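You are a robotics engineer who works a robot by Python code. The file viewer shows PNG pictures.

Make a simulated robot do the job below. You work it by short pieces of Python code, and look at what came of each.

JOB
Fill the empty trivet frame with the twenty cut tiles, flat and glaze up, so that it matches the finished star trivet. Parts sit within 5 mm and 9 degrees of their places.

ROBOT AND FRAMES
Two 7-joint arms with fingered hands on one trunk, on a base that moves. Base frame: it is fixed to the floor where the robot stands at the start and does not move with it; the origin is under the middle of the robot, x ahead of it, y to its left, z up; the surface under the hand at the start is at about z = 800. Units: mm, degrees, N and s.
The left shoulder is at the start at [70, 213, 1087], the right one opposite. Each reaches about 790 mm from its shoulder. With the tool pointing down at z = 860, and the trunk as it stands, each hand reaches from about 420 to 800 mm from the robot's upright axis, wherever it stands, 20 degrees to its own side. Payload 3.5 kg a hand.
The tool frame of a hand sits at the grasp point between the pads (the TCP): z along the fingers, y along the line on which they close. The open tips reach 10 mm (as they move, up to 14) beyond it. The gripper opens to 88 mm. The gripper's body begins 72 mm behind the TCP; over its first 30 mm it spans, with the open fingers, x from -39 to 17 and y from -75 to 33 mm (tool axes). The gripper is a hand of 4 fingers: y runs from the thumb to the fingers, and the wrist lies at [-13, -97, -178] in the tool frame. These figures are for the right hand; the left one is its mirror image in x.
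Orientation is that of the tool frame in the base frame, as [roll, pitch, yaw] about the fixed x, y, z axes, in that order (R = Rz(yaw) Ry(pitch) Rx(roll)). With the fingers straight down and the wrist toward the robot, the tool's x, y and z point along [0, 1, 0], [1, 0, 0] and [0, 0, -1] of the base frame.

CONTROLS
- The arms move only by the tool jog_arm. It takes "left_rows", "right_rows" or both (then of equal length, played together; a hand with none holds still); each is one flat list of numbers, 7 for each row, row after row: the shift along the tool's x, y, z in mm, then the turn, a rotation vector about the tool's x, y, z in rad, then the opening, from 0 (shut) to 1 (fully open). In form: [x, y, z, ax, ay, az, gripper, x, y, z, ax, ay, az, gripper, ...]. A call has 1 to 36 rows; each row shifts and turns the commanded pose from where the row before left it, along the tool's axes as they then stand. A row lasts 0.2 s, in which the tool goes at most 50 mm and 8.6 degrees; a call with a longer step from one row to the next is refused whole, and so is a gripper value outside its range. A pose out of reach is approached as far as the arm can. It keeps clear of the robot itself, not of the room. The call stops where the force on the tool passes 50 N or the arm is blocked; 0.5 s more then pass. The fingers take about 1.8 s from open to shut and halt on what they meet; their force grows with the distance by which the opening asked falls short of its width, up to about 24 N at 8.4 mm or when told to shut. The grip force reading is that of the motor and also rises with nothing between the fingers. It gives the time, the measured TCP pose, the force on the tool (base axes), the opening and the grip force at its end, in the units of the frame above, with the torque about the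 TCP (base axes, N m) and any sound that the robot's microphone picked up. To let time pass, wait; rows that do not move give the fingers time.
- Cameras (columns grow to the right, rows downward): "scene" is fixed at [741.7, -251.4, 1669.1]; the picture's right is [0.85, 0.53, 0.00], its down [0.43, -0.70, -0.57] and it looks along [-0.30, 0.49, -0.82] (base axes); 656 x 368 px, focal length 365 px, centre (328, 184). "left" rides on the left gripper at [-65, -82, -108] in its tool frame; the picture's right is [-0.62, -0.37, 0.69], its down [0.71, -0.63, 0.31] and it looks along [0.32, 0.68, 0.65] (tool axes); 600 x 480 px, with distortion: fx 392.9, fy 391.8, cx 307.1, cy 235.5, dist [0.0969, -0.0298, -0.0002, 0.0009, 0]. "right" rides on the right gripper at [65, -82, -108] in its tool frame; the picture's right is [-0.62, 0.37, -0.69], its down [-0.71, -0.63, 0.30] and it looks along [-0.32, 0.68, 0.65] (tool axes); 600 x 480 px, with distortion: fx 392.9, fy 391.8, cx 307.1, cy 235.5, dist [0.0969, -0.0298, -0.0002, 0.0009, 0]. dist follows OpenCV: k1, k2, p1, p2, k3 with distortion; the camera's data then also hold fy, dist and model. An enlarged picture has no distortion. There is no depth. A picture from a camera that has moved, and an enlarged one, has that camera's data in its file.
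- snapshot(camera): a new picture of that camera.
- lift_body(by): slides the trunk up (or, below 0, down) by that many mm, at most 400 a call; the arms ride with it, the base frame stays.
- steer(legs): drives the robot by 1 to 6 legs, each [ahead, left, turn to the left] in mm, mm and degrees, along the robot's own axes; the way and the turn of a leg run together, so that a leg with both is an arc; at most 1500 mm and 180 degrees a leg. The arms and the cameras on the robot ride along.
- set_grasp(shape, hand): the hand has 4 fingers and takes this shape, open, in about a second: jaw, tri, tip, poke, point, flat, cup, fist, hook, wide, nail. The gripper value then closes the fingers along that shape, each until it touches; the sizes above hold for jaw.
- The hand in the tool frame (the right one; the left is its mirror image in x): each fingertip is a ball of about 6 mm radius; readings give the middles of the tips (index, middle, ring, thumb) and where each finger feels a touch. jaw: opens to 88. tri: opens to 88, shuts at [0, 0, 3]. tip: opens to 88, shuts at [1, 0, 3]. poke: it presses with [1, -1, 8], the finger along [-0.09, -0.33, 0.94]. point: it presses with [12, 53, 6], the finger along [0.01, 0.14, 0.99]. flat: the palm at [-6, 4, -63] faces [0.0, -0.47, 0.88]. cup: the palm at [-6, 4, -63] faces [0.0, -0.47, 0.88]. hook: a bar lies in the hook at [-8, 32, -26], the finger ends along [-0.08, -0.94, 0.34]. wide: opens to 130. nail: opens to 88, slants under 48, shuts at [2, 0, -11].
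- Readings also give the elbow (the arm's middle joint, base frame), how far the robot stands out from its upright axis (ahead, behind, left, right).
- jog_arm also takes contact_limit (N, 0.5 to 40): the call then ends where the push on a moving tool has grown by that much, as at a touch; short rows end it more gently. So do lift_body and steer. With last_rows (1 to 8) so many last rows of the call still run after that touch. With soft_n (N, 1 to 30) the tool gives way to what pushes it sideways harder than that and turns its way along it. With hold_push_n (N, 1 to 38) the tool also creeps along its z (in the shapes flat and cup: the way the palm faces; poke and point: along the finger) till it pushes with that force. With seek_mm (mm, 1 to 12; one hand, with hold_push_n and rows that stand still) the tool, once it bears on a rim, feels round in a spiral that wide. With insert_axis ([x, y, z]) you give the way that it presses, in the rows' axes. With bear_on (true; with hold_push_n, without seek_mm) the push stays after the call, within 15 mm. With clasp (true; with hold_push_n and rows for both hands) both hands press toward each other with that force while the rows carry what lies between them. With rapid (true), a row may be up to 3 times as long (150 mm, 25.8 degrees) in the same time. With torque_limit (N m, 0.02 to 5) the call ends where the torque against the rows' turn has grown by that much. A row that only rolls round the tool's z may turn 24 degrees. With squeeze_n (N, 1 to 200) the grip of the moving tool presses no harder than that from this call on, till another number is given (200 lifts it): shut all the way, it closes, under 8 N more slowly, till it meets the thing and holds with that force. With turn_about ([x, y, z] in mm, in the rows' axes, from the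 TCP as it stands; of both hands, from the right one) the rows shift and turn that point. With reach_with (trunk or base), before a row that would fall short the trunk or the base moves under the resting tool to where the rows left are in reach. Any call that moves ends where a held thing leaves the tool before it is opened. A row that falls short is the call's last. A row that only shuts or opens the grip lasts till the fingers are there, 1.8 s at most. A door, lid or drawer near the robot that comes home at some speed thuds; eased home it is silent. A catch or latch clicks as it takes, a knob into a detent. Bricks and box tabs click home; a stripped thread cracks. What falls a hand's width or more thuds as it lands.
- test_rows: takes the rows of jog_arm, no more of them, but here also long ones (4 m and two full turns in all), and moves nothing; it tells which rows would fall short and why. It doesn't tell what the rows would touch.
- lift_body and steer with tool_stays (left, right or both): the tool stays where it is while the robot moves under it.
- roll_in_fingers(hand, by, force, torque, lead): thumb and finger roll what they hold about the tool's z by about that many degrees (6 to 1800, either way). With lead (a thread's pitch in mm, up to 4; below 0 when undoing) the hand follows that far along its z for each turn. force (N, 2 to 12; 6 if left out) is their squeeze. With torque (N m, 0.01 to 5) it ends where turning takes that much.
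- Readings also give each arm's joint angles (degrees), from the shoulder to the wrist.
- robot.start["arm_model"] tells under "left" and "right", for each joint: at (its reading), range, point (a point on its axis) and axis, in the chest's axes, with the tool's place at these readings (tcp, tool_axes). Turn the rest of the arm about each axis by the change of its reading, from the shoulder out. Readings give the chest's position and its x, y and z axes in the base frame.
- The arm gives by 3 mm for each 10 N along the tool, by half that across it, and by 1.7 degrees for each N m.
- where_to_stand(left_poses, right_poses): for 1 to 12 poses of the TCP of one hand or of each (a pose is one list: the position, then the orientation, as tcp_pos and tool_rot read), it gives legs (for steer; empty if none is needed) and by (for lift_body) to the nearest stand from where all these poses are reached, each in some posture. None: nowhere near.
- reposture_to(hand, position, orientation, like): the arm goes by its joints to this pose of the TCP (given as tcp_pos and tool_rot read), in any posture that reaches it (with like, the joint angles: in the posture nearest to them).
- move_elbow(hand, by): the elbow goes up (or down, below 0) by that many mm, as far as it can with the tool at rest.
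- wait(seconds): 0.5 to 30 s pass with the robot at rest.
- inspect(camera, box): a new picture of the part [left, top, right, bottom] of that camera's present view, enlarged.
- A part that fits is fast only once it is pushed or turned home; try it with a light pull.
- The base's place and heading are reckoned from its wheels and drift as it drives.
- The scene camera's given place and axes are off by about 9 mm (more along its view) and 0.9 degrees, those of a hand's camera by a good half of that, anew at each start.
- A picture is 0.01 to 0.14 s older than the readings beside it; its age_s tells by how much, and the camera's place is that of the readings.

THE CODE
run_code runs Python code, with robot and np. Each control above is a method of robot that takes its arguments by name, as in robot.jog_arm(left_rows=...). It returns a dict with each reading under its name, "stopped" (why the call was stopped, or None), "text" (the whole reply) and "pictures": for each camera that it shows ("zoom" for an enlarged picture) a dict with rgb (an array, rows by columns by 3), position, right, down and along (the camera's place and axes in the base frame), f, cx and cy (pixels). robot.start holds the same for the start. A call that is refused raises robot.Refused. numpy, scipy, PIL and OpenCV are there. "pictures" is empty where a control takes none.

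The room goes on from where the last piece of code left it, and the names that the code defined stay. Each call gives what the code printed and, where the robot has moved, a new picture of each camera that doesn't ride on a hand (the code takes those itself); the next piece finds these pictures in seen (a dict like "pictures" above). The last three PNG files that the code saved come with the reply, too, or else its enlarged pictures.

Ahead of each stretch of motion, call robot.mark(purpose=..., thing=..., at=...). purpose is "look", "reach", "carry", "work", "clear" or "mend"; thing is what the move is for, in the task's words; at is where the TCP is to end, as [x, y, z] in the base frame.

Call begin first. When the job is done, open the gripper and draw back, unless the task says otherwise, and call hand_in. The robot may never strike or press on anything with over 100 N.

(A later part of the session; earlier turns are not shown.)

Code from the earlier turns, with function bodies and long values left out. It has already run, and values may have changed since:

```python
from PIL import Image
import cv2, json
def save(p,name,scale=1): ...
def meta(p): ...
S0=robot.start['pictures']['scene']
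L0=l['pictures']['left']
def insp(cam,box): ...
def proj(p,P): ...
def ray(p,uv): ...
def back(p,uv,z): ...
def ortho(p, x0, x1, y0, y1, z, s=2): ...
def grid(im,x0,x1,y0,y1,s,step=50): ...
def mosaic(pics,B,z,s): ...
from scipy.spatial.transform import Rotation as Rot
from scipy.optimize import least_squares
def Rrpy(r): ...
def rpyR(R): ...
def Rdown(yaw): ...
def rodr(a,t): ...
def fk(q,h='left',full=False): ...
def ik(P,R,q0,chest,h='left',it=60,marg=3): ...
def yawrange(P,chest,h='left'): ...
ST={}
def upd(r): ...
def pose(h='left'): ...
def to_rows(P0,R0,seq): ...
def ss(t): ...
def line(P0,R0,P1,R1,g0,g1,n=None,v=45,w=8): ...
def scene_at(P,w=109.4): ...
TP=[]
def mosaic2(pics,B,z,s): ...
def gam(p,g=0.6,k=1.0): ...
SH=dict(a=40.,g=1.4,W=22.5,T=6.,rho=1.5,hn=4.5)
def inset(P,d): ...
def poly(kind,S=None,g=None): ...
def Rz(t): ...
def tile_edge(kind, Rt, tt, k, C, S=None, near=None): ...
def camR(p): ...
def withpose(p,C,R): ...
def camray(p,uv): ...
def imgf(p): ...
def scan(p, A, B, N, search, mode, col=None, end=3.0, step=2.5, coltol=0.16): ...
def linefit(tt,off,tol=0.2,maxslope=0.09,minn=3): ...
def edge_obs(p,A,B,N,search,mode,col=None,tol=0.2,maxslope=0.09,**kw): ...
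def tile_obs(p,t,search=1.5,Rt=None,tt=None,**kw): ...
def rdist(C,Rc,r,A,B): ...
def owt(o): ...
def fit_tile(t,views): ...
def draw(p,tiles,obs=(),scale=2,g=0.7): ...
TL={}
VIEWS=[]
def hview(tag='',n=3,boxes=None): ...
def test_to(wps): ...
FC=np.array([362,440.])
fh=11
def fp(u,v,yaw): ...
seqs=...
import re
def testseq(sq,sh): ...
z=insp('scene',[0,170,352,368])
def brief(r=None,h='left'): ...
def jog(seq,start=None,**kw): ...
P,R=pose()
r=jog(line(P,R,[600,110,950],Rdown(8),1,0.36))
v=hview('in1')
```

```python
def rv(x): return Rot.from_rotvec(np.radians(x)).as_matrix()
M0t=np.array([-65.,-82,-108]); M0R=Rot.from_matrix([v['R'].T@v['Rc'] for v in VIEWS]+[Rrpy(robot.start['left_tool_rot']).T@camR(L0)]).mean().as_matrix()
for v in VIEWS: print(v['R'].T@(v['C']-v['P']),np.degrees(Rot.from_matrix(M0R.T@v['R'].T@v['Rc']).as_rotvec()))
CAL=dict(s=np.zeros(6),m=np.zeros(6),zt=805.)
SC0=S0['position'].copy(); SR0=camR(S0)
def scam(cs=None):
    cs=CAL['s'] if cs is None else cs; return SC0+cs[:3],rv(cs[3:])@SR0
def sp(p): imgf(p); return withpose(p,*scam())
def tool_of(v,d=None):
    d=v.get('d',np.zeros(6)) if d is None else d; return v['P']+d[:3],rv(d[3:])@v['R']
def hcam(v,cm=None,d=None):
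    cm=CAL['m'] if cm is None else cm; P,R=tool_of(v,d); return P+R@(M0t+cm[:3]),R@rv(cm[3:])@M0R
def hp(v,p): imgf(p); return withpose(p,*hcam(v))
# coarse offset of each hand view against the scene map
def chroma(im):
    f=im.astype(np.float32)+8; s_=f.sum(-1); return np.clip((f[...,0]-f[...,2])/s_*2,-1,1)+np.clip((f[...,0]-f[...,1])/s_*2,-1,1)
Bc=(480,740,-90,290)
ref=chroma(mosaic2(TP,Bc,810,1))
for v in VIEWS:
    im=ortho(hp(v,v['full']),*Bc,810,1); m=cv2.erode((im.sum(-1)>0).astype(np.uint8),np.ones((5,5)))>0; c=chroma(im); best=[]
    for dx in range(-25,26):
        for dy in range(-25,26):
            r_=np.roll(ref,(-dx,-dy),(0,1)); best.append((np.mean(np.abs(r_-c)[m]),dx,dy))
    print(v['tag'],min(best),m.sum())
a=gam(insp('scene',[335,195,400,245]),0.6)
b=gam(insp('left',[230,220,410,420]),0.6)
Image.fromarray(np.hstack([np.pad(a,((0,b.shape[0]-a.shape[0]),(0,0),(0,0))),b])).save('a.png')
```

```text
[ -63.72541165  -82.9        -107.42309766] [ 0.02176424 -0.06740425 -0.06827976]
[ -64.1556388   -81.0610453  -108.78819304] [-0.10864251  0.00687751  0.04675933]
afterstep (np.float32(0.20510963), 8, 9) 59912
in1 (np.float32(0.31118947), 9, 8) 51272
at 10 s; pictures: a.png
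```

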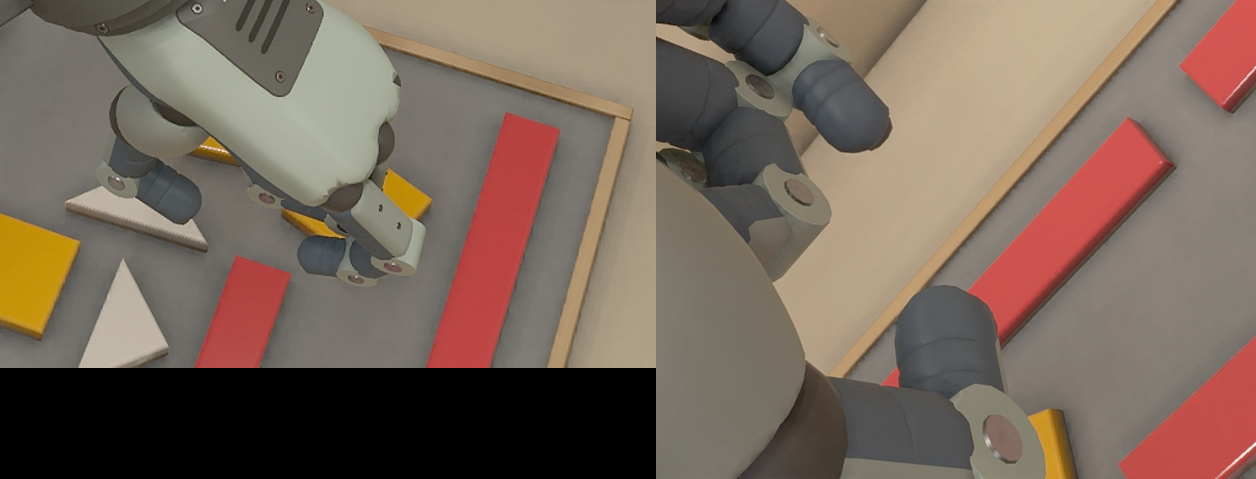

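```python
# OBS: list of dict(view (None = scene), obj key, edge obs)
POS={}   # static placements: key -> tile dict (z tied to 'zt' for the tray)
for nm,t in TL.items(): t['plane']='zt'; POS[nm]=t
OBS=[]
def add_scene(pics,keys,search=1.2):
    out=[]
    for p in pics:
        q=sp(p)
        for k in keys:
            for o in tile_obs(q,POS[k],search): o.update(view=None,key=k); out.append(o)
    return out
def inview(q,t,m=40):
    P=poly(t['kind'])@Rz(t['th'])[:2,:2].T+[t['x'],t['y']]; uv=proj(q,np.c_[P,np.full(len(P),t['z']+5)]); H,W=q['rgb'].shape[:2]
    return np.abs(uv).max()<9000 and uv[:,0].max()>0 and uv[:,0].min()<W and uv[:,1].max()>0 and uv[:,1].min()<H
def add_hand(v,keys,search=1.2,**kw):
    out=[]
    for p in v['zs']:
        q=hp(v,p)
        for k in keys:
            if not inview(q,POS[k]): continue
            for o in tile_obs(q,POS[k],search,**kw): o.update(view=v,key=k); out.append(o)
    return out
FR=dict(x=350.,y=437.,th=11.,hi=91.5,ho=107.,zr=812.,zf=807.,z0=800.)
def frame_edge(k,typ,F=None):
    # side k (0 far,1 left,2 near,3 right); typ: it inner top, ib inner bottom, ot outer top, ob outer bottom
    F=F or FR; h=F['hi'] if typ[0]=='i' else F['ho']; z={'it':F['zr'],'ot':F['zr'],'ib':F['zf'],'ob':F['z0']}[typ]
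    R=Rz(F['th']+90*k); c=np.array([F['x'],F['y'],0]); s_=-1 if typ[0]=='i' else 1
    return c+R@[h,-h,z],c+R@[h,h,z],R@[s_,0,0]
def frame_obs(p,search,F=None):
    out=[]
    for k in range(4):
        for io in 'io':
            A,B_,N=frame_edge(k,io+'t',F); near=(p['position']-A)@N>0; typ=io+('b' if near else 't')
            A,B_,N=frame_edge(k,typ,F)
            o=edge_obs(p,A,B_,N,search,'rise',None,step=4,end=4,maxslope=0.03,tol=0.25)
            if o and o['n']>=4: o.update(k=k,typ=typ,key='F'); out.append(o)
    return out
def BA(obs,free_shape=('a','g','W','hn','rho'),free_tiles=True,verbose=True,free_cal=True,sigd=(0.6,0.08),nfev=15,free_frame=('x','y','th','hi','ho','zr','zf','z0'),extra=None):
    views=[]; 
    for o in obs:
        if o['view'] is not None and not any(o['view'] is v for v in views): views.append(o['view'])
    keys=sorted({o['key'] for o in obs if o['key']!='F'}); hasF=any(o['key']=='F' for o in obs)
    vi=np.array([0 if o['view'] is None else 1+[o['view'] is v for v in views].index(True) for o in obs])
    isF=np.array([o['key']=='F' for o in obs]); ti=np.array([0 if o['key']=='F' else keys.index(o['key']) for o in obs])
    kinds=['sq','rh','tr','st']; ki=np.array([0 if o['key']=='F' else kinds.index(POS[o['key']]['kind']) for o in obs]); ek=np.array([o['k'] for o in obs])
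    near=np.array([o.get('near',False) for o in obs]); nc=np.array([o.get('nc',0) for o in obs]); zc=np.sqrt(1-nc**2)
    ft=np.array([['it','ib','ot','ob'].index(o.get('typ','it')) for o in obs])
    rr=np.array([o['r'] for o in obs]); w=np.array([owt(o)*(0.6 if o['view'] is None else 1) for o in obs])/0.1
    pl=np.array([POS[k]['plane']=='zt' for k in keys])
    ff=free_frame if hasF else ()
    x0=np.r_[CAL['s'],CAL['m'],CAL['zt'],[SH[k] for k in free_shape],[FR[k] for k in ff]]; n0=len(x0)
    x0=np.r_[x0,np.ravel([v.get('d',np.zeros(6)) for v in views]),np.ravel([[POS[k]['x'],POS[k]['y'],POS[k]['th']] for k in keys])]; n1=n0+6*len(views)
    def unp(x):
        S=dict(SH); F=dict(FR)
        for i,k in enumerate(free_shape): S[k]=x[13+i]
        for i,k in enumerate(ff): F[k]=x[13+len(free_shape)+i]
        return S,F,x[n0:n1].reshape(-1,6),x[n1:].reshape(-1,3)
    def res(x):
        S,F,D,T=unp(x); cams=[scam(x[:6])]+[hcam(v,x[6:12],d) for v,d in zip(views,D)]
        C=np.array([c[0] for c in cams])[vi]; Rc=np.array([c[1] for c in cams])[vi]
        PA=np.zeros((4,4,2));PB=np.zeros((4,4,2))
        for i,k in enumerate(kinds): P=poly(k,S); PA[i,:len(P)]=P; PB[i,:len(P)]=np.roll(P,-1,0)
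        a=PA[ki,ek]; e=PB[ki,ek]-a; e/=np.linalg.norm(e,axis=1)[:,None]+1e-12; n=np.c_[e[:,1],-e[:,0]]
        o_=np.where(near,0,S['rho']*(zc-1)); z=np.where(near,S['hn'],S['T']-S['rho']*(1+nc)); a=a+o_[:,None]*n
        if len(keys): Tt=T[ti].copy(); z=z+np.where(pl,x[12],F['zf'])[ti]
        else: Tt=np.zeros((len(obs),3))
        h=np.where(ft<2,F['hi'],F['ho']); a[isF]=np.c_[h,0*h][isF]; e[isF]=[0,1]; z=np.where(isF,np.array([F['zr'],F['zf'],F['zr'],F['z0']])[ft],z)
        Tt[isF]=np.c_[np.full(len(obs),F['x']),np.full(len(obs),F['y']),F['th']+90*ek][isF]
        c,s_=np.cos(np.radians(Tt[:,2])),np.sin(np.radians(Tt[:,2]))
        A=np.c_[Tt[:,0]+c*a[:,0]-s_*a[:,1],Tt[:,1]+s_*a[:,0]+c*a[:,1],z]; E=np.c_[c*e[:,0]-s_*e[:,1],s_*e[:,0]+c*e[:,1],0*z]
        d=np.einsum('nij,nkj->nki',Rc,rr); m=np.cross(d,E[:,None]); r=(m*(A-C)[:,None]).sum(-1)/np.linalg.norm(m,axis=-1)
        return r,D,T,S,F
    def f(x):
        r,D,T,S,F=res(x); r=(r*w[:,None]).ravel(); r=np.sign(r)*np.sqrt(4*np.log1p(r*r/4))
        pri=[x[:3]/9,x[3:6]/0.9,x[6:9]/4,x[9:12]/0.5,[(x[12]-CAL.get('zt0',804))/CAL.get('zts',10)]]
        if not free_cal: pri=[(x[:13]-x0[:13])*1e3]
        pri.append((x[13:n0]-x0[13:n0])/3)
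        return np.concatenate([r]+pri+[(D/np.repeat(sigd,3)).ravel(),(x[n1:]-x0[n1:])*(0.05 if free_tiles else 1e3)])
    N=len(x0); x=x0.copy(); lam=1e-4; r0=f(x); nr=2*len(obs); vrow=np.repeat(vi,2); trow=np.repeat(np.where(isF,-1,ti),2)
    for it in range(nfev):
        J=np.zeros((len(r0),N)); h=1e-4
        for j in range(n0): y=x.copy(); y[j]+=h; J[:,j]=(f(y)-r0)/h
        for j in range(6):
            if not views: break
            y=x.copy(); y[n0+j:n1:6]+=h; dd=(f(y)-r0)/h; m=np.nonzero(vrow>0)[0]; J[m,n0+6*(vrow[m]-1)+j]=dd[m]
            c=np.arange(n0+j,n1,6); J[nr+c,c]=dd[nr+c]
        for j in range(3):
            if not keys: break
            y=x.copy(); y[n1+j::3]+=h; dd=(f(y)-r0)/h; m=np.nonzero(trow>=0)[0]; J[m,n1+3*trow[m]+j]=dd[m]
            c=np.arange(n1+j,N,3); J[nr+c,c]=dd[nr+c]
        H=J.T@J; g=J.T@r0
        for _ in range(10):
            dx=-np.linalg.solve(H+lam*np.diag(np.diag(H))*1e-2,g); r1=f(x+dx)
            if r1@r1<r0@r0: break
            lam*=10
        else: break
        imp=r0@r0-r1@r1; x+=dx; r0=r1; lam=max(lam/10,1e-9)
        if imp<1e-2: break
    r,D,T,S,F=res(x); sd=np.sqrt(np.diag(np.linalg.inv(H)))
    CAL['s'],CAL['m'],CAL['zt']=x[:6].copy(),x[6:12].copy(),x[12]; SH.update(S); FR.update(F)
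    for v,d in zip(views,D): v['d']=d.copy()
    for k,t in zip(keys,T): POS[k].update(x=t[0],y=t[1],th=t[2])
    for t in POS.values(): t['z']=CAL['zt'] if t['plane']=='zt' else FR['zf']
    for o,q in zip(obs,r): o['res']=q
    if verbose:
        print('n',len(obs),'med',np.median(np.abs(r)).round(3),'p90',np.percentile(np.abs(r),90).round(3),'cost',round(r0@r0,1))
        print(' s',x[:6].round(2),'m',x[6:12].round(2),'zt',round(x[12],2)); print(' sd',sd[:n0].round(2))
        print(' ',{k:round(float(v),2) for k,v in SH.items()},{k:round(float(v),2) for k,v in FR.items()} if hasF else '')
    return views
np.set_printoptions(suppress=True,linewidth=170)
CAL['s']=np.array([8.5,8.5,0,0,0,0.])
for t in TL.values(): t['x']+=8.5; t['y']+=8.5
OS=add_scene(TP,list(TL))
for sr,fs in ((4,()),(2,()),(1,('a','g','W','hn','rho'))):
    OH=[o for v in VIEWS for o in add_hand(v,list(TL),sr)]
    BA(OS+OH,free_shape=fs); print(len(OH),[v['d'].round(2) for v in VIEWS])
v=VIEWS[1]; Image.fromarray(draw(hp(v,v['full']),TL.values(),scale=1.6)).save('a.png')
```

```text
n 213 med 0.068 p90 0.492 cost 269.3
 s [-11.53   2.77   2.07   0.06  -1.22  -0.85] m [-2.71 -2.69  1.05 -0.85 -0.18  0.02] zt 807.74
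 sd [3.91 3.05 3.89 0.14 0.15 0.29 2.77 2.69 3.45 0.14 0.09 0.28 3.46]
  {'a': 40.0, 'g': 1.4, 'W': 22.5, 'T': 6.0, 'rho': 1.5, 'hn': 4.5} 
69 [array([-0.93,  0.38, -0.1 , -0.05, -0.02,  0.05]), array([ 0.93, -0.31,  0.08,  0.04, -0.01, -0.05])]
n 213 med 0.074 p90 0.483 cost 282.6
 s [-10.26   1.38   2.75   0.04  -1.29  -0.89] m [-4.18 -1.12  1.22 -0.96 -0.21  0.1 ] zt 807.84
 sd [3.87 3.04 3.86 0.13 0.14 0.28 2.77 2.69 3.45 0.13 0.09 0.28 3.46]
  {'a': 40.0, 'g': 1.4, 'W': 22.5, 'T': 6.0, 'rho': 1.5, 'hn': 4.5} 
69 [array([-0.94,  0.36, -0.31,  0.02, -0.03,  0.07]), array([ 0.97, -0.32,  0.29, -0.02, -0.01, -0.07])]
n 212 med 0.041 p90 0.214 cost 118.0
 s [-4.18  3.51 -5.17  0.25 -0.84 -0.56] m [-2.73  0.93 -0.14 -0.51 -0.28 -0.18] zt 809.43
 sd [3.88 3.45 4.29 0.15 0.15 0.29 2.8  2.75 3.46 0.14 0.09 0.28 3.75 0.14 0.07 0.09 0.79 1.1 ]
  {'a': 39.92, 'g': 1.26, 'W': 21.99, 'T': 6.0, 'rho': 1.45, 'hn': 5.37} 
68 [array([-0.16,  0.11, -0.17, -0.04, -0.01,  0.04]), array([ 0.2 , -0.15,  0.17,  0.03, -0.  , -0.03])]
at 10 s; pictures: a.png
```

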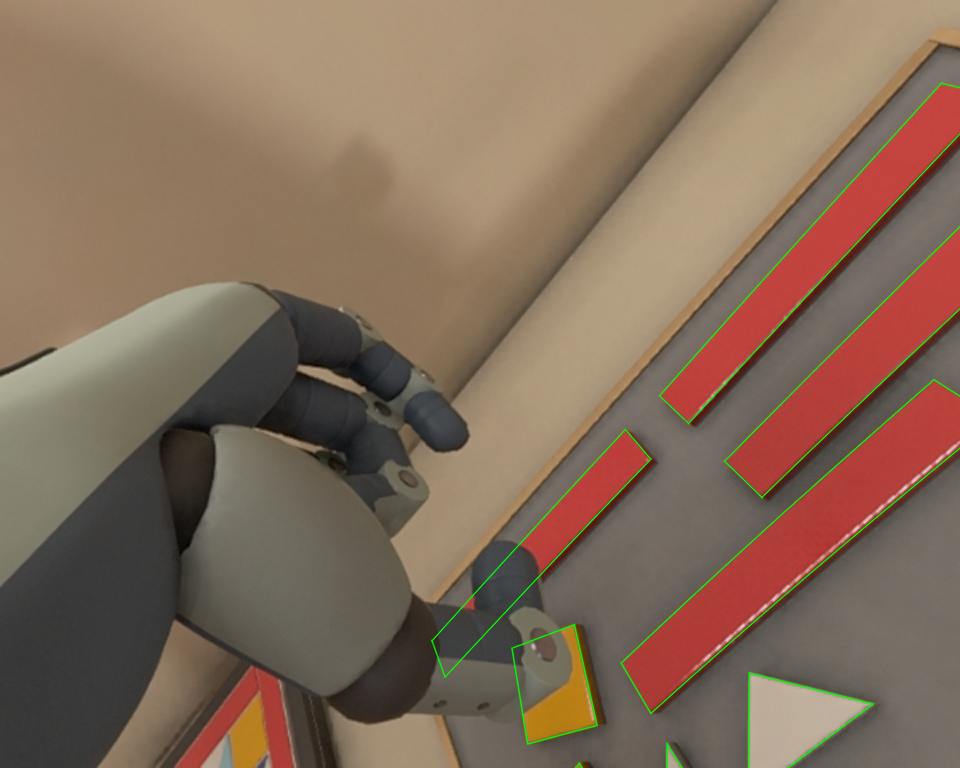

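```python
SH.update(a=40.,W=22.,g=1.2)
r=upd(robot.set_grasp(shape='tri',hand='left')); brief(r); print(ST['left_fingertips'])
v=hview('tri_open',boxes=[[200,170,340,282],[310,368,450,480]]); v['sc']=scene_at(v['P'])
t=TL['s0']; print(t)
P,R=pose()
r=jog(line(P,R,[t['x'],t['y'],850],Rdown(t['th']-90),1,0.34)); print(ST['left_fingertips'])
v=hview('hover0'); v['sc']=scene_at(v['P'])
v['zt']=insp('left',[230,220,430,380])
Image.fromarray(np.hstack([np.pad(gam(v['sc']),((0,112),(0,0),(0,0))),gam(v['full'])])).save('a.png')
```

```text
t 10.8 stop None P [599.4, 111.9, 951.1] rot [-180.0, 0.1, 97.9] F [-0.1, -0.1, 1.0] gap 82.8 gf 0.0 tips [-7.5, 47.2, 3.4] [-0.1, -48.8, 2.4] q [134.3, -11.5, -12.1, 97.8, -9.0, -0.5, 16.2]
[[-7.5, 47.2, 3.4], [8.0, 43.6, 2.6], [20.6, -6.2, -46.8], [-0.1, -48.8, 2.4]]
{'name': 's0', 'kind': 'st', 'col': 'red', 'x': np.float64(693.8872040505433), 'y': np.float64(28.70324997498016), 'th': np.float64(103.04428089884415), 'z': np.float64(809.434116016769), 'plane': 'zt'}
t 12.5 stop None P [695.2, 28.2, 850.3] rot [-179.9, 0.2, 103.3] F [-0.2, -0.1, -0.3] gap 34.0 gf 8.5 tips [-7.0, 21.5, 4.9] [-0.3, -23.9, 3.1] q [104.7, -15.4, -5.9, 56.1, 7.7, -15.2, 25.4]
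[[-7.0, 21.5, 4.9], [7.0, 22.8, 3.6], [21.3, -5.6, -45.3], [-0.3, -23.9, 3.1]]
at 13 s; pictures: scene, a.png
```

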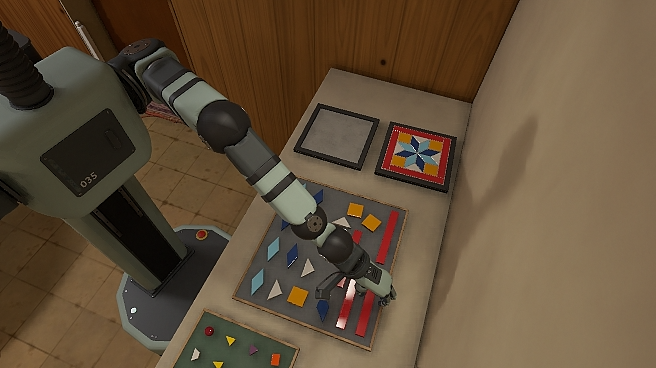

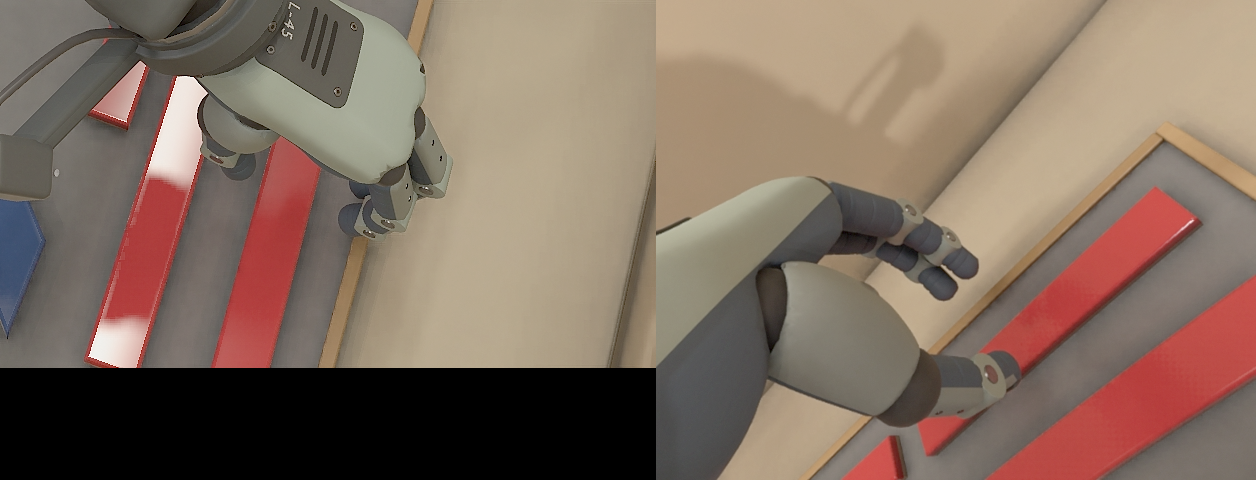

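```python
s_=robot.snapshot(camera='left'); print(s_.keys()); print(s_['text'][:600])
v=VIEWS[-1]; print(v['C'],s_['pictures']['left']['position'])
def tipdraw(q,P,R,tips,rad=(5.8,5.8,5.8,7),scale=1):
    im=cv2.resize(gam(q,0.55),None,fx=scale,fy=scale,interpolation=cv2.INTER_CUBIC)
    for tp,r_ in zip(tips,rad):
        c=P+R@tp; d=c-q['position']; d/=np.linalg.norm(d); a=np.cross(d,[0,0,1]); a/=np.linalg.norm(a); b=np.cross(d,a)
        an=np.linspace(0,6.283,40)[:,None]; uv=proj(q,c+r_*(np.cos(an)*a+np.sin(an)*b))
        cv2.polylines(im,[(uv*scale*16-8).astype(np.int32)],False,(0,255,0),1,cv2.LINE_AA,4)
    return im
ims=[]
for v,p in ((VIEWS[2],VIEWS[2]['zs'][0]),(VIEWS[3],VIEWS[3]['zt'])):
    ims.append(tipdraw(hp(v,p),*tool_of(v),v['tips'])[:478])
Image.fromarray(np.hstack(ims)).save('a.png')
```

```text
dict_keys(['stopped', 'text', 'taken', 'pictures'])
taken
[629.2 -52.6 959. ] [629.2 -52.6 959. ]
at 13 s; pictures: a.png
```

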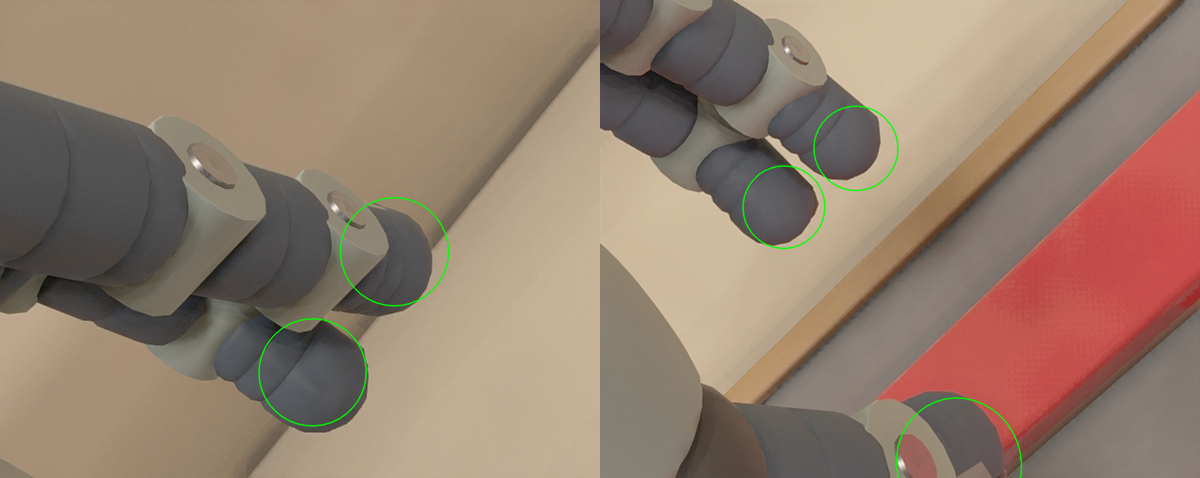

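```python
OH=[o for v in VIEWS[:2] for o in add_hand(v,list(TL),1)]
v=VIEWS[3]
for sr in (3,1):
    o3=add_hand(v,list(TL),sr); BA(OS+OH+o3,free_shape=('g','hn','rho'),verbose=sr==1)
print([x.get('d',np.zeros(6)).round(2) for x in VIEWS]); OH+=o3
print([(o['key'],o['k'],o['near'],o['n'],o['res'].round(2).tolist()) for o in o3])
FP=[insp('scene',b) for b in ([283,98,393,160],[283,115,393,177])]
TRP=[insp('scene',b) for b in ([360,116,470,178],[360,135,470,197])]
Bf=(220,520,310,590); im=ortho(sp(FP[0]),*Bf,817,3); im2=ortho(sp(FP[1]),*Bf,817,3); im=np.where(im2.sum(-1,keepdims=True)>0,im2,im)
Image.fromarray(grid(gam({'rgb':im}),*Bf,3)).save('a.png')
```

```text
n 229 med 0.042 p90 0.235 cost 134.8
 s [-3.25  4.85 -4.66  0.29 -0.88 -0.38] m [-1.21  0.84 -0.15 -0.52 -0.26 -0.35] zt 808.67
 sd [3.52 2.74 3.86 0.13 0.12 0.21 2.63 2.55 3.45 0.12 0.08 0.21 3.52 0.06 0.62 0.9 ]
  {'a': 40.0, 'g': 1.27, 'W': 22.0, 'T': 6.0, 'rho': 1.62, 'hn': 5.21} 
[array([-0.28,  0.03, -0.37, -0.06,  0.  ,  0.05]), array([ 0.76, -0.06, -0.29,  0.03, -0.01, -0.02]), array([0., 0., 0., 0., 0., 0.]), array([-0.46,  0.  ,  0.66,  0.03,  0.01, -0.02])]
[('s0', 3, False, 15, [0.03, -0.02]), ('s0', 0, False, 5, [-0.02, -0.04]), ('s0', 1, True, 20, [-0.17, 0.13]), ('s0', 3, False, 14, [-0.05, 0.06]), ('s1', 2, True, 6, [-0.24, -0.24]), ('s1', 3, False, 16, [0.02, -0.01]), ('s2', 3, False, 17, [-0.0, 0.02]), ('s0', 1, True, 21, [0.15, 0.16]), ('s0', 2, False, 6, [-0.0, 0.01]), ('s0', 3, False, 27, [0.05, -0.02]), ('s2', 3, False, 9, [0.03, 0.04]), ('s0', 1, True, 14, [0.13, 0.14]), ('s2', 1, True, 13, [0.47, 0.46]), ('s2', 3, False, 32, [0.01, 0.01])]
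at 13 s; pictures: a.png
```

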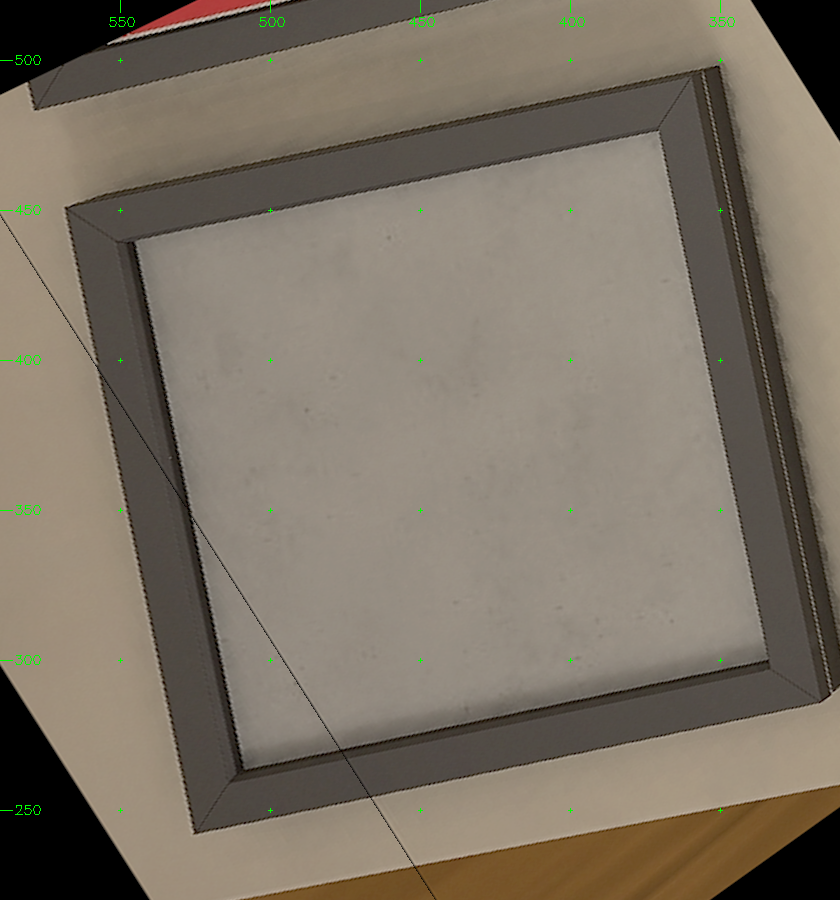

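```python
FR.update(x=369.7,y=441.4,th=11.6,hi=91.3,ho=107,zr=817,zf=812,z0=805)
for sr in (3,1.5,1):
    OF=[]
    for p in FP:
        for o in frame_obs(sp(p),sr): o['view']=None; OF.append(o)
    BA(OS+OH+OF,free_shape=(),free_frame=('x','y','th','hi','ho','zf','z0'),verbose=sr==1)
print([(o['k'],o['typ'],o['n'],o['res'].round(2).tolist()) for o in OF])
t=TL['s0']; print(t)
v=VIEWS[3]; Pt,Rt=tool_of(v); print(Pt,rpyR(Rt))
Rg=Rdown(t['th']-90)
G=np.array([t['x'],t['y'],0])+Rg@np.array([0,-0.5,0])
P,R=pose()
seq=line(P,R,[G[0],G[1],828],Rg,0.31,0.31,n=3)
r=jog(seq)
P,R=pose()
v=hview('low0',boxes=[[230,220,430,380],[330,100,600,316],[230,320,430,480]]); v['sc']=scene_at(v['P'])
Image.fromarray(np.hstack([np.pad(gam(v['sc']),((0,112),(0,0),(0,0))),gam(v['full'])])).save('a.png')
```

```text
n 245 med 0.048 p90 0.203 cost 146.7
 s [-4.48  8.66 -0.55 -0.08 -0.97 -0.49] m [-2.04  0.47  0.19 -0.67 -0.23 -0.24] zt 808.79
 sd [3.02 2.18 2.86 0.05 0.07 0.19 2.18 2.23 2.68 0.1  0.07 0.19 2.69 2.02 2.35 0.2  0.3  0.35 0.23 0.29]
  {'a': 40.0, 'g': 1.27, 'W': 22.0, 'T': 6.0, 'rho': 1.62, 'hn': 5.21} {'x': 370.24, 'y': 440.17, 'th': 11.65, 'hi': 90.9, 'ho': 106.75, 'zr': 817.0, 'zf': 812.0, 'z0': 805.4}
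[(0, 'it', 40, [-0.0, 0.04]), (0, 'ob', 40, [0.05, 0.09]), (1, 'ib', 43, [-0.05, -0.1]), (1, 'ot', 51, [-0.07, -0.13]), (2, 'ib', 43, [0.1, 0.05]), (2, 'ot', 51, [0.02, -0.05]), (3, 'it', 32, [-0.03, -0.05]), (3, 'ob', 18, [0.02, 0.01]), (0, 'it', 43, [-0.03, 0.02]), (0, 'ob', 51, [0.02, 0.07]), (1, 'ib', 19, [0.0, -0.01]), (1, 'ot', 8, [-0.0, -0.01]), (2, 'ib', 35, [0.11, 0.07]), (2, 'ot', 36, [0.01, -0.04]), (3, 'it', 43, [-0.08, -0.1]), (3, 'ob', 51, [-0.04, -0.05])]
{'name': 's0', 'kind': 'st', 'col': 'red', 'x': np.float64(694.9923304052815), 'y': np.float64(30.023681360417118), 'th': np.float64(103.12213299845776), 'z': np.float64(808.7873677837242), 'plane': 'zt'}
[694.83231345  28.14440902 851.15764543] [-179.91101438    0.18638815  103.27322305]
t 13.5 stop None P [691.9, 30.7, 827.3] rot [180.0, 0.2, 103.1] F [-0.4, 1.1, 0.3] gap 27.3 gf 0.0 tips [-7.0, 19.2, 2.3] [0.6, -19.9, 2.2] q [101.4, -15.2, -6.3, 54.2, 8.2, -13.8, 25.4]
at 14 s; pictures: scene, a.png
```

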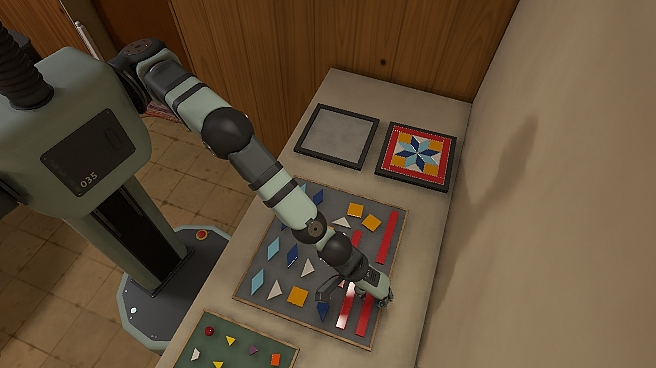

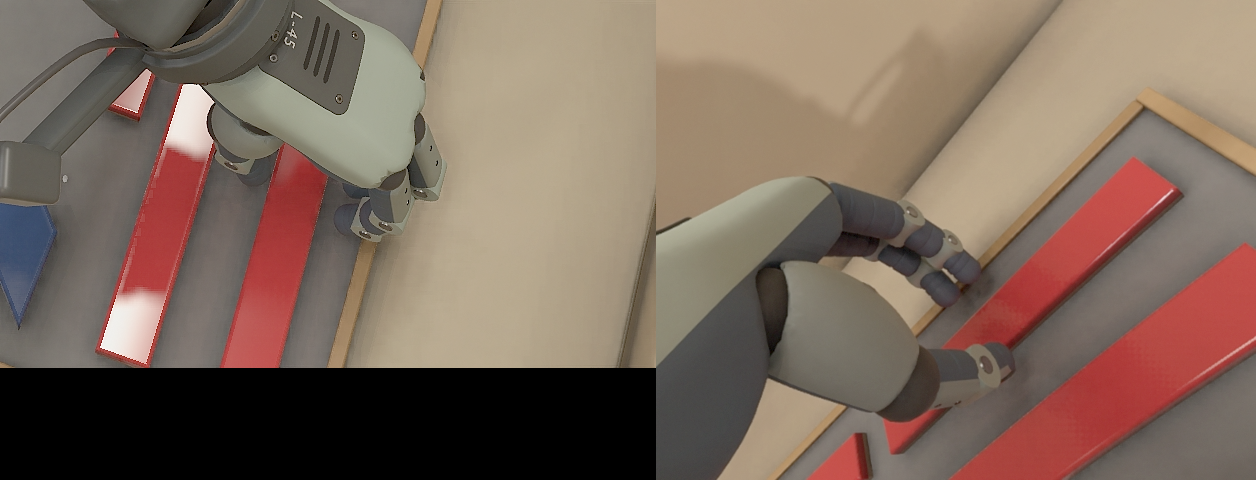

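```python
def locate(v,keys,frame=False,searches=(3,1.2,0.8),sig=(1.0,0.12),verbose=True):
    v['d']=v.get('d',np.zeros(6))
    for sr in searches:
        obs=add_hand(v,keys,sr)
        if frame:
            for p in v['zs']:
                for o in frame_obs(hp(v,p),sr): o['view']=v; obs.append(o)
        C,Rc=hcam(v); AB=[]
        for o in obs:
            if o['key']=='F': A,B_,_=frame_edge(o['k'],o['typ'])
            else: t=POS[o['key']]; A,B_,*_=tile_edge(t['kind'],Rz(t['th']),np.array([t['x'],t['y'],t['z']]),o['k'],C,near=o['near'])
            AB.append((A,B_))
        def rs(d):
            C,Rc=hcam(v,None,d); return np.array([rdist(C,Rc,o['r'],*ab) for o,ab in zip(obs,AB)]).reshape(-1,2)
        w=np.array([owt(o) for o in obs])/0.1
        def f(d):
            r=(rs(d)*w[:,None]).ravel()
            if sr<2: r=np.sign(r)*np.sqrt(4*np.log1p(r*r/4))
            else: r=np.sign(r)*np.sqrt(2*(np.sqrt(1+r*r)-1))
            return np.r_[r,d/np.repeat(sig,3)]
        s_=least_squares(f,v['d']); v['d']=s_.x
    r=rs(v['d']); sd=np.sqrt(np.diag(np.linalg.inv(s_.jac.T@s_.jac)))
    for o,q in zip(obs,r): o['res']=q
    P,R=tool_of(v); v['obs']=obs
    if verbose: print(v['tag'],'true',P.round(2),rpyR(R).round(2),'d',v['d'].round(2),'sd',sd.round(2),'n',len(obs),'med',np.median(np.abs(r)).round(3) if len(r) else None)
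    return P,R
for v in (VIEWS[3],VIEWS[4]):
    locate(v,list(TL)); print('  camreading->tcp',(v['C']-v['Rc']@M0R.T@M0t).round(2),rpyR(v['Rc']@M0R.T).round(2),'tcp reading',v['P'])
v=VIEWS[4]; q=hp(v,v['zs'][0]); Image.fromarray(tipdraw(q,*tool_of(v),v['tips'])).save('a.png'); print(v['tips'])
```

```text
hover0 true [694.82  28.14 851.18] [-179.92    0.19  103.27] d [-0.38 -0.06  0.88  0.01 -0.02 -0.03] sd [0.08 0.11 0.14 0.09 0.11 0.05] n 14 med 0.044
  camreading->tcp [693.82  29.16 850.59] [-179.85    0.17  103.31] tcp reading [695.2  28.2 850.3]
low0 true [693.63  29.79 829.1 ] [179.98   0.27 103.2 ] d [ 1.73 -0.91  1.8  -0.06 -0.03  0.1 ] sd [0.13 0.1  0.24 0.11 0.12 0.07] n 9 med 0.023
  camreading->tcp [692.81  31.09 829.48] [-179.99    0.17  103.3 ] tcp reading [691.9  30.7 827.3]
[[ -7.   19.2   2.3]
 [  7.2  18.5   2.7]
 [ 21.8  -6.3 -47. ]
 [  0.6 -19.9   2.2]]
at 14 s; pictures: a.png
```

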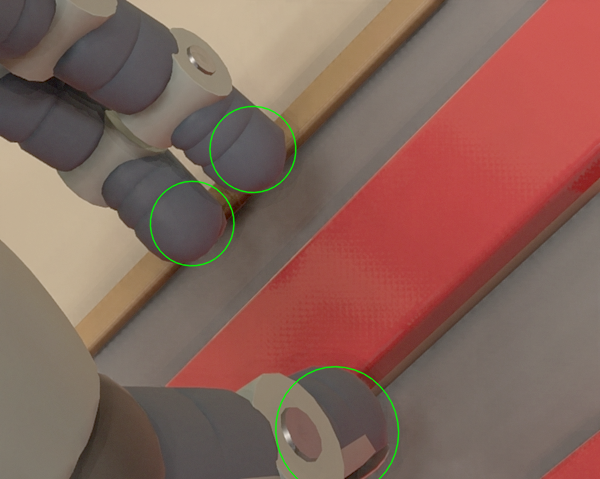

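```python
EST=[*tool_of(VIEWS[-1])]
LOG=[]
def go(seq,**kw):
    P,R=EST; r=upd(robot.jog_arm(left_rows=to_rows(P,R,seq),**kw)); brief(r)
    LOG.append((P,R,seq[-1],pose(),ST['stopped']))
    if ST['stopped'] is None: EST[0],EST[1]=np.array(seq[-1][0],float),seq[-1][1]
    else: EST[0],EST[1]=pose()
    return r
t=TL['s0']; Rg=Rdown(t['th']-90); G=np.array([t['x'],t['y'],0])+Rg@np.array([0,-0.5,0])
seq=[(np.array([G[0],G[1],z]),Rg,0.31) for z in (825,822,820,818.5,817,815.5,814,812.5)]
r=go(seq,contact_limit=2)
print(r['text'].split('\n')[0:12])
v=hview('touch0',boxes=[[230,220,430,380],[330,100,600,316],[230,320,430,480],[400,250,600,410]]); locate(v,list(TL))
q=hp(v,v['zs'][0]); Image.fromarray(tipdraw(q,*tool_of(v),v['tips'])).save('a.png'); print(v['tips'])
```

```text
t 15.1 stop stopped in row 5 (left hand): the force on the tool changed by as much as was asked; the commanded pose now lies on the row's line, as far along as the tool got P [693.7, 30.0, 819.0] rot [-179.7, -0.2, 102.7] F [-0.7, -0.1, 0.4] gap 27.3 gf 0.1 tips [-7.0, 19.2, 2.3] [-0.4, -19.5, 2.3] q [99.1, -15.1, -6.9, 51.6, 8.3, -14.5, 24.7]
   > stopped in row 5 (left hand): the force on the tool changed by as much as was asked; the commanded pose now lies on the row's line, as far along as the tool got
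['clock: 15.1', 'left_tcp_pos: [693.7, 30.0, 819.0]', 'left_tool_rot: [-179.7, -0.2, 102.7]', 'left_ft_force: [-0.7, -0.1, 0.4]', 'left_wrist_torque: [-0.01, -0.02, -0.01]', 'left_finger_gap: 27.3', 'left_gripper_force: 0.1', 'left_shape: tri', 'left_fingertips: [[-7.0, 19.2, 2.3], [7.2, 18.5, 2.7], [21.8, -6.3, -47.0], [-0.4, -19.5, 2.3]]', 'left_joint angles: [99.1, -15.1, -6.9, 51.6, 8.3, -14.5, 24.7]', 'left_elbow: [358.7, 41.3, 1171.5]', 'right_tcp_pos: [450.6, -460.2, 1156.7]']
touch0 true [694.43  30.03 818.98] [-179.69   -0.19  102.69] d [ 0.73  0.03 -0.02 -0.01  0.   -0.01] sd [0.13 0.09 0.2  0.1  0.12 0.07] n 13 med 0.042
[[ -7.   19.2   2.3]
 [  7.2  18.5   2.7]
 [ 21.8  -6.3 -47. ]
 [ -0.4 -19.5   2.3]]
at 15 s; pictures: scene, a.png
```

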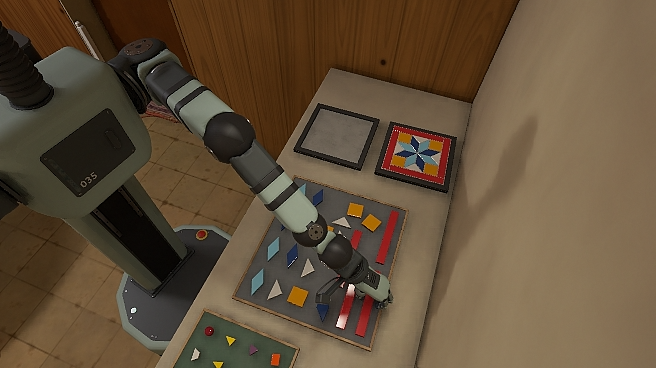

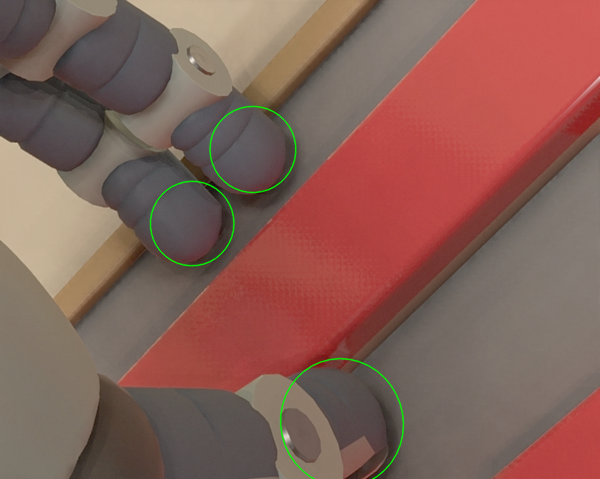

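```python
EST[:]=tool_of(VIEWS[-1]); P,R=EST
r=go([(P,R,0.0)],squeeze_n=5); print(ST['left_fingertips'])
v=hview('closed0',boxes=[[230,220,430,380],[330,100,600,316],[230,320,430,480],[400,250,600,410]]); locate(v,[k for k in TL if k!='s0'])
a=tipdraw(hp(v,v['zs'][0]),*tool_of(v),v['tips'])
robot.mark(purpose='carry',thing='first red border strip',at=[450,467,825])
r=go([(P+[0,0,z],R,0.0) for z in (3,9,17,25,30)]); print(ST['left_fingertips'])
v=hview('lift0'); v['zt']=insp('left',[230,220,430,380]); v['sc']=scene_at(v['P']); locate(v,[k for k in TL if k!='s0'])
b=tipdraw(hp(v,v['zt']),*tool_of(v),v['tips'])
Image.fromarray(np.vstack([np.hstack([a[:478],b[:478]]),np.hstack([gam(v['full'])[:478],np.pad(gam(v['sc'])[:,:600],((0,110),(0,0),(0,0)))])])).save('a.png')
```

```text
t 15.8 stop None P [693.8, 29.8, 819.5] rot [-179.7, -0.2, 102.7] F [0.5, -0.4, 0.5] gap 15.9 gf 3.5 tips [-6.8, 13.4, 3.9] [0.1, -14.9, 3.3] q [99.2, -15.1, -6.9, 51.5, 8.3, -14.5, 24.7]
   > left_mean force: [-0.21, 0.27, 0.43]
   > left_touch: [[-6.8, 10.5, 3.2], [7.5, 10.6, 2.4], -, [-0.6, -13.1, 4.2]]
[[-6.8, 13.4, 3.9], [6.5, 15.4, 2.6], [21.8, -6.3, -47.0], [0.1, -14.9, 3.3]]
closed0 true [693.67  29.77 821.14] [-179.7    -0.2   102.68] d [-0.13 -0.03  1.64 -0.    0.   -0.02] sd [0.37 0.98 0.76 0.11 0.12 0.07] n 6 med 0.035
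t 17.1 stop None P [693.7, 29.6, 847.2] rot [-179.7, -0.2, 102.7] F [1.1, 0.3, -0.7] gap 16.8 gf 5.0 tips [-7.5, 15.1, 2.9] [0.2, -14.7, 1.5] q [104.1, -15.3, -6.1, 55.4, 7.7, -15.4, 24.6]
   > left_touch: [[-8.0, 10.3, 2.5], [6.9, 11.0, 3.0], -, [0.2, -10.2, 3.3]]
[[-7.5, 15.1, 2.9], [6.5, 15.4, 2.6], [21.2, -4.2, -53.4], [0.2, -14.7, 1.5]]
lift0 true [694.74  29.67 848.32] [-179.7    -0.2   102.67] d [ 1.04  0.07  1.12 -0.   -0.   -0.03] sd [0.14 0.57 0.46 0.11 0.12 0.06] n 6 med 0.019
at 17 s; pictures: scene, a.png
```

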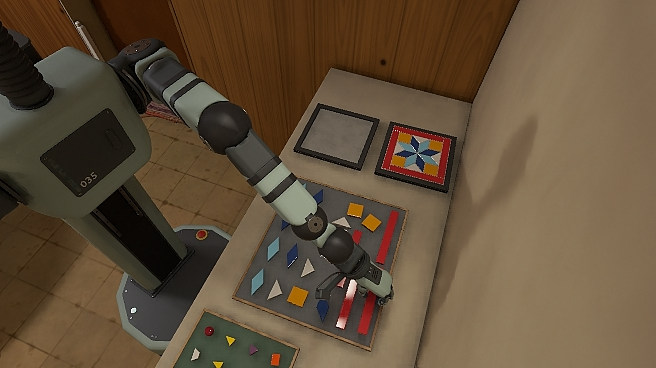

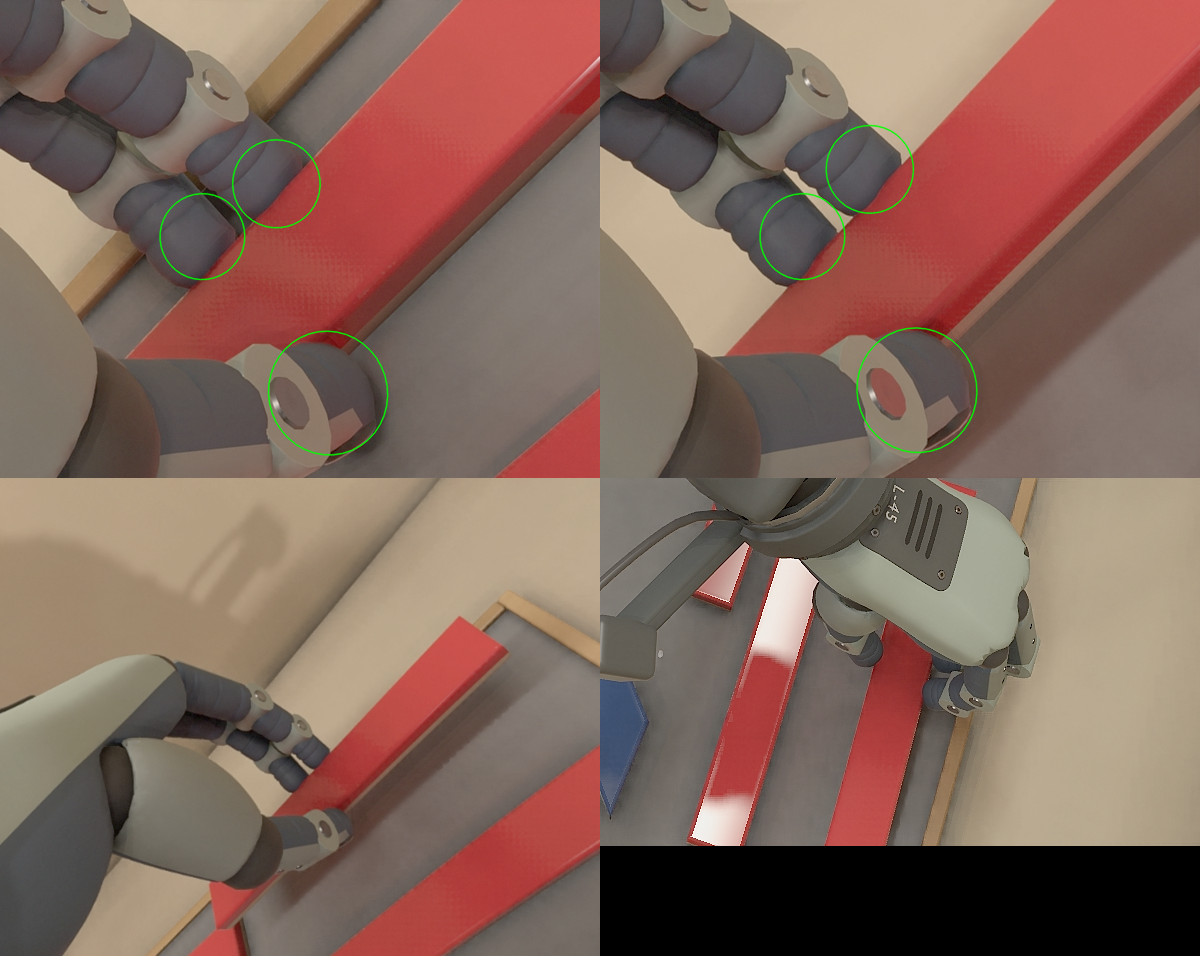

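```python
a=insp('left',[430,130,530,210]); b=insp('left',[190,390,290,470])
Image.fromarray(np.hstack([gam(a,0.55)[:478],gam(b,0.55)[:478]])).save('a.png')
VIEWS[-1]['zs']+= [a,b]
```

```text
at 17 s; pictures: a.png
```

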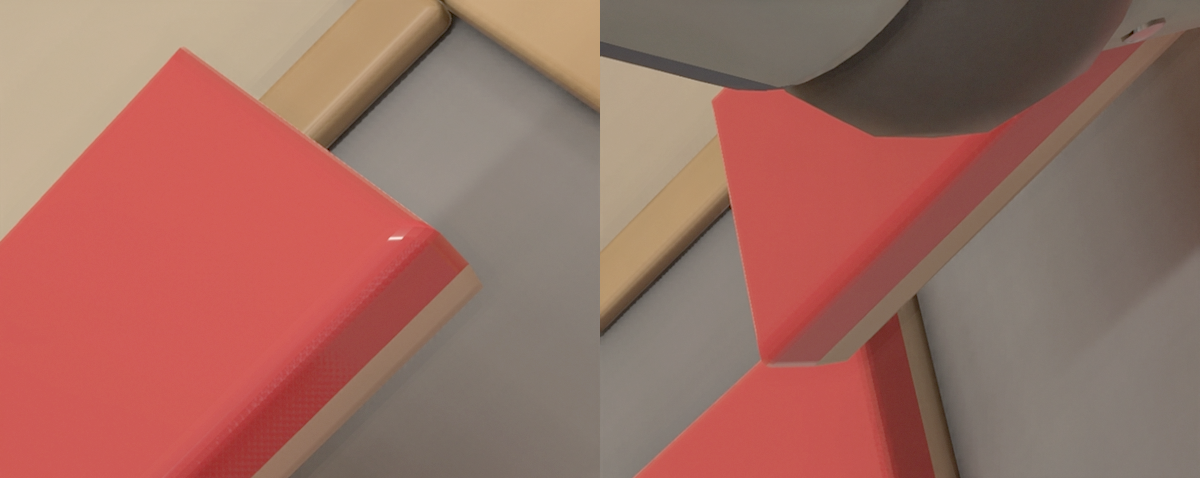

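```python
def fit_held(v,t,R0,t0,pics=None,searches=(2.5,1,0.6),sig=(3,3,2,3,3,3),extra_views=(),verbose=True):
    # pose of a tile in the tool frame (R0,t0 = guess); sig: mm x3, deg x3 in tile axes
    x=np.zeros(6); P,R=tool_of(v); C,Rc=hcam(v)
    def W(x): return R@R0@rv(x[3:]),P+R@(t0+R0@x[:3])
    for sr in searches:
        Rt,tt=W(x); obs=[]
        for q in [hp(v,p) for p in (pics or v['zs'])]+list(extra_views):
            for o in tile_obs(q,t,sr,Rt,tt): o['C']=q['position']; o['Rc']=camR(q); obs.append(o)
        w=np.array([owt(o) for o in obs])/0.1
        def rs(x):
            Rt,tt=W(x); return np.array([rdist(o['C'],o['Rc'],o['r'],*tile_edge(t['kind'],Rt,tt,o['k'],o['C'],near=o['near'])[:2]) for o in obs])
        def f(x):
            r=(rs(x)*w[:,None]).ravel(); r=np.sign(r)*np.sqrt(4*np.log1p(r*r/4)) if sr<2 else np.sign(r)*np.sqrt(2*(np.sqrt(1+r*r)-1))
            return np.r_[r,x/np.array(sig)]
        s_=least_squares(f,x); x=s_.x
    r=rs(x); sd=np.sqrt(np.diag(np.linalg.inv(s_.jac.T@s_.jac)))
    for o,q in zip(obs,r): o['res']=q
    if verbose: print('held: t',(t0+R0@x[:3]).round(2),'dx',x.round(2),'sd',sd.round(2),'n',len(obs),'med',np.median(np.abs(r)).round(3))
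    return R0@rv(x[3:]),t0+R0@x[:3],obs
t=TL['s0']; P,R=tool_of(VIEWS[5]); Rh0=R.T@Rz(t['th']); th0=R.T@(np.array([t['x'],t['y'],t['z']])-P); print(th0)
v=VIEWS[-1]; Rh,th,ob=fit_held(v,t,Rh0,th0)
print([(o['k'],o['near'],o['n'],o['res'].round(2).tolist()) for o in ob])
# profile down the near side, by height
P,R=tool_of(v); Rt,tt=R@Rh,P+R@th
def sideimg(q,t,Rt,tt,k,s0,s1,z0=-4,z1=9,sc=30):
    Pp=poly(t['kind']); a,b=Pp[k],Pp[(k+1)%len(Pp)]; e=(b-a)/np.linalg.norm(b-a)
    ss_=np.arange(s0,s1,1/sc); zs=np.arange(z1,z0,-1/sc); G=np.zeros((len(zs),len(ss_),3)); G[...,:2]=a+ss_[None,:,None]*e; G[...,2]=zs[:,None]
    uv=proj(q,G@Rt.T+tt).astype(np.float32)-.5; im=cv2.remap(gam(q,0.55),uv[...,0],uv[...,1],cv2.INTER_CUBIC)
    for z in range(z0+1,z1): cv2.line(im,(0,int((z1-z)*sc)),(15,int((z1-z)*sc)),(0,255,0)); cv2.putText(im,str(z),(17,int((z1-z)*sc)+4),0,0.4,(0,255,0))
    return im
Image.fromarray(np.hstack([sideimg(hp(v,v['zs'][-1]),t,Rt,tt,1,-2,12),sideimg(hp(v,v['zs'][-2]),t,Rt,tt,1,145,160)])).save('a.png')
```

```text
[-0.16240085  0.60094628 10.18447199]
held: t [-0.27  2.7   9.74] dx [-0.13 -2.1   0.43  1.41  0.91 -0.7 ] sd [0.1  0.45 0.55 0.56 0.46 0.38] n 14 med 0.037
[(1, True, 13, [-0.15, -0.08]), (3, False, 28, [0.0, 0.03]), (0, False, 5, [0.0, 0.05]), (1, True, 5, [0.22, -0.03]), (3, False, 9, [0.01, 0.03]), (2, False, 6, [-0.04, 0.06]), (3, False, 6, [0.0, 0.01]), (1, True, 15, [-0.12, -0.0]), (3, False, 13, [-0.02, -0.0]), (1, True, 5, [0.01, -0.0]), (2, False, 6, [-0.06, 0.04]), (3, False, 4, [-0.05, -0.04]), (0, False, 6, [-0.04, -0.01]), (1, True, 10, [0.19, 0.22])]
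at 17 s; pictures: a.png
```

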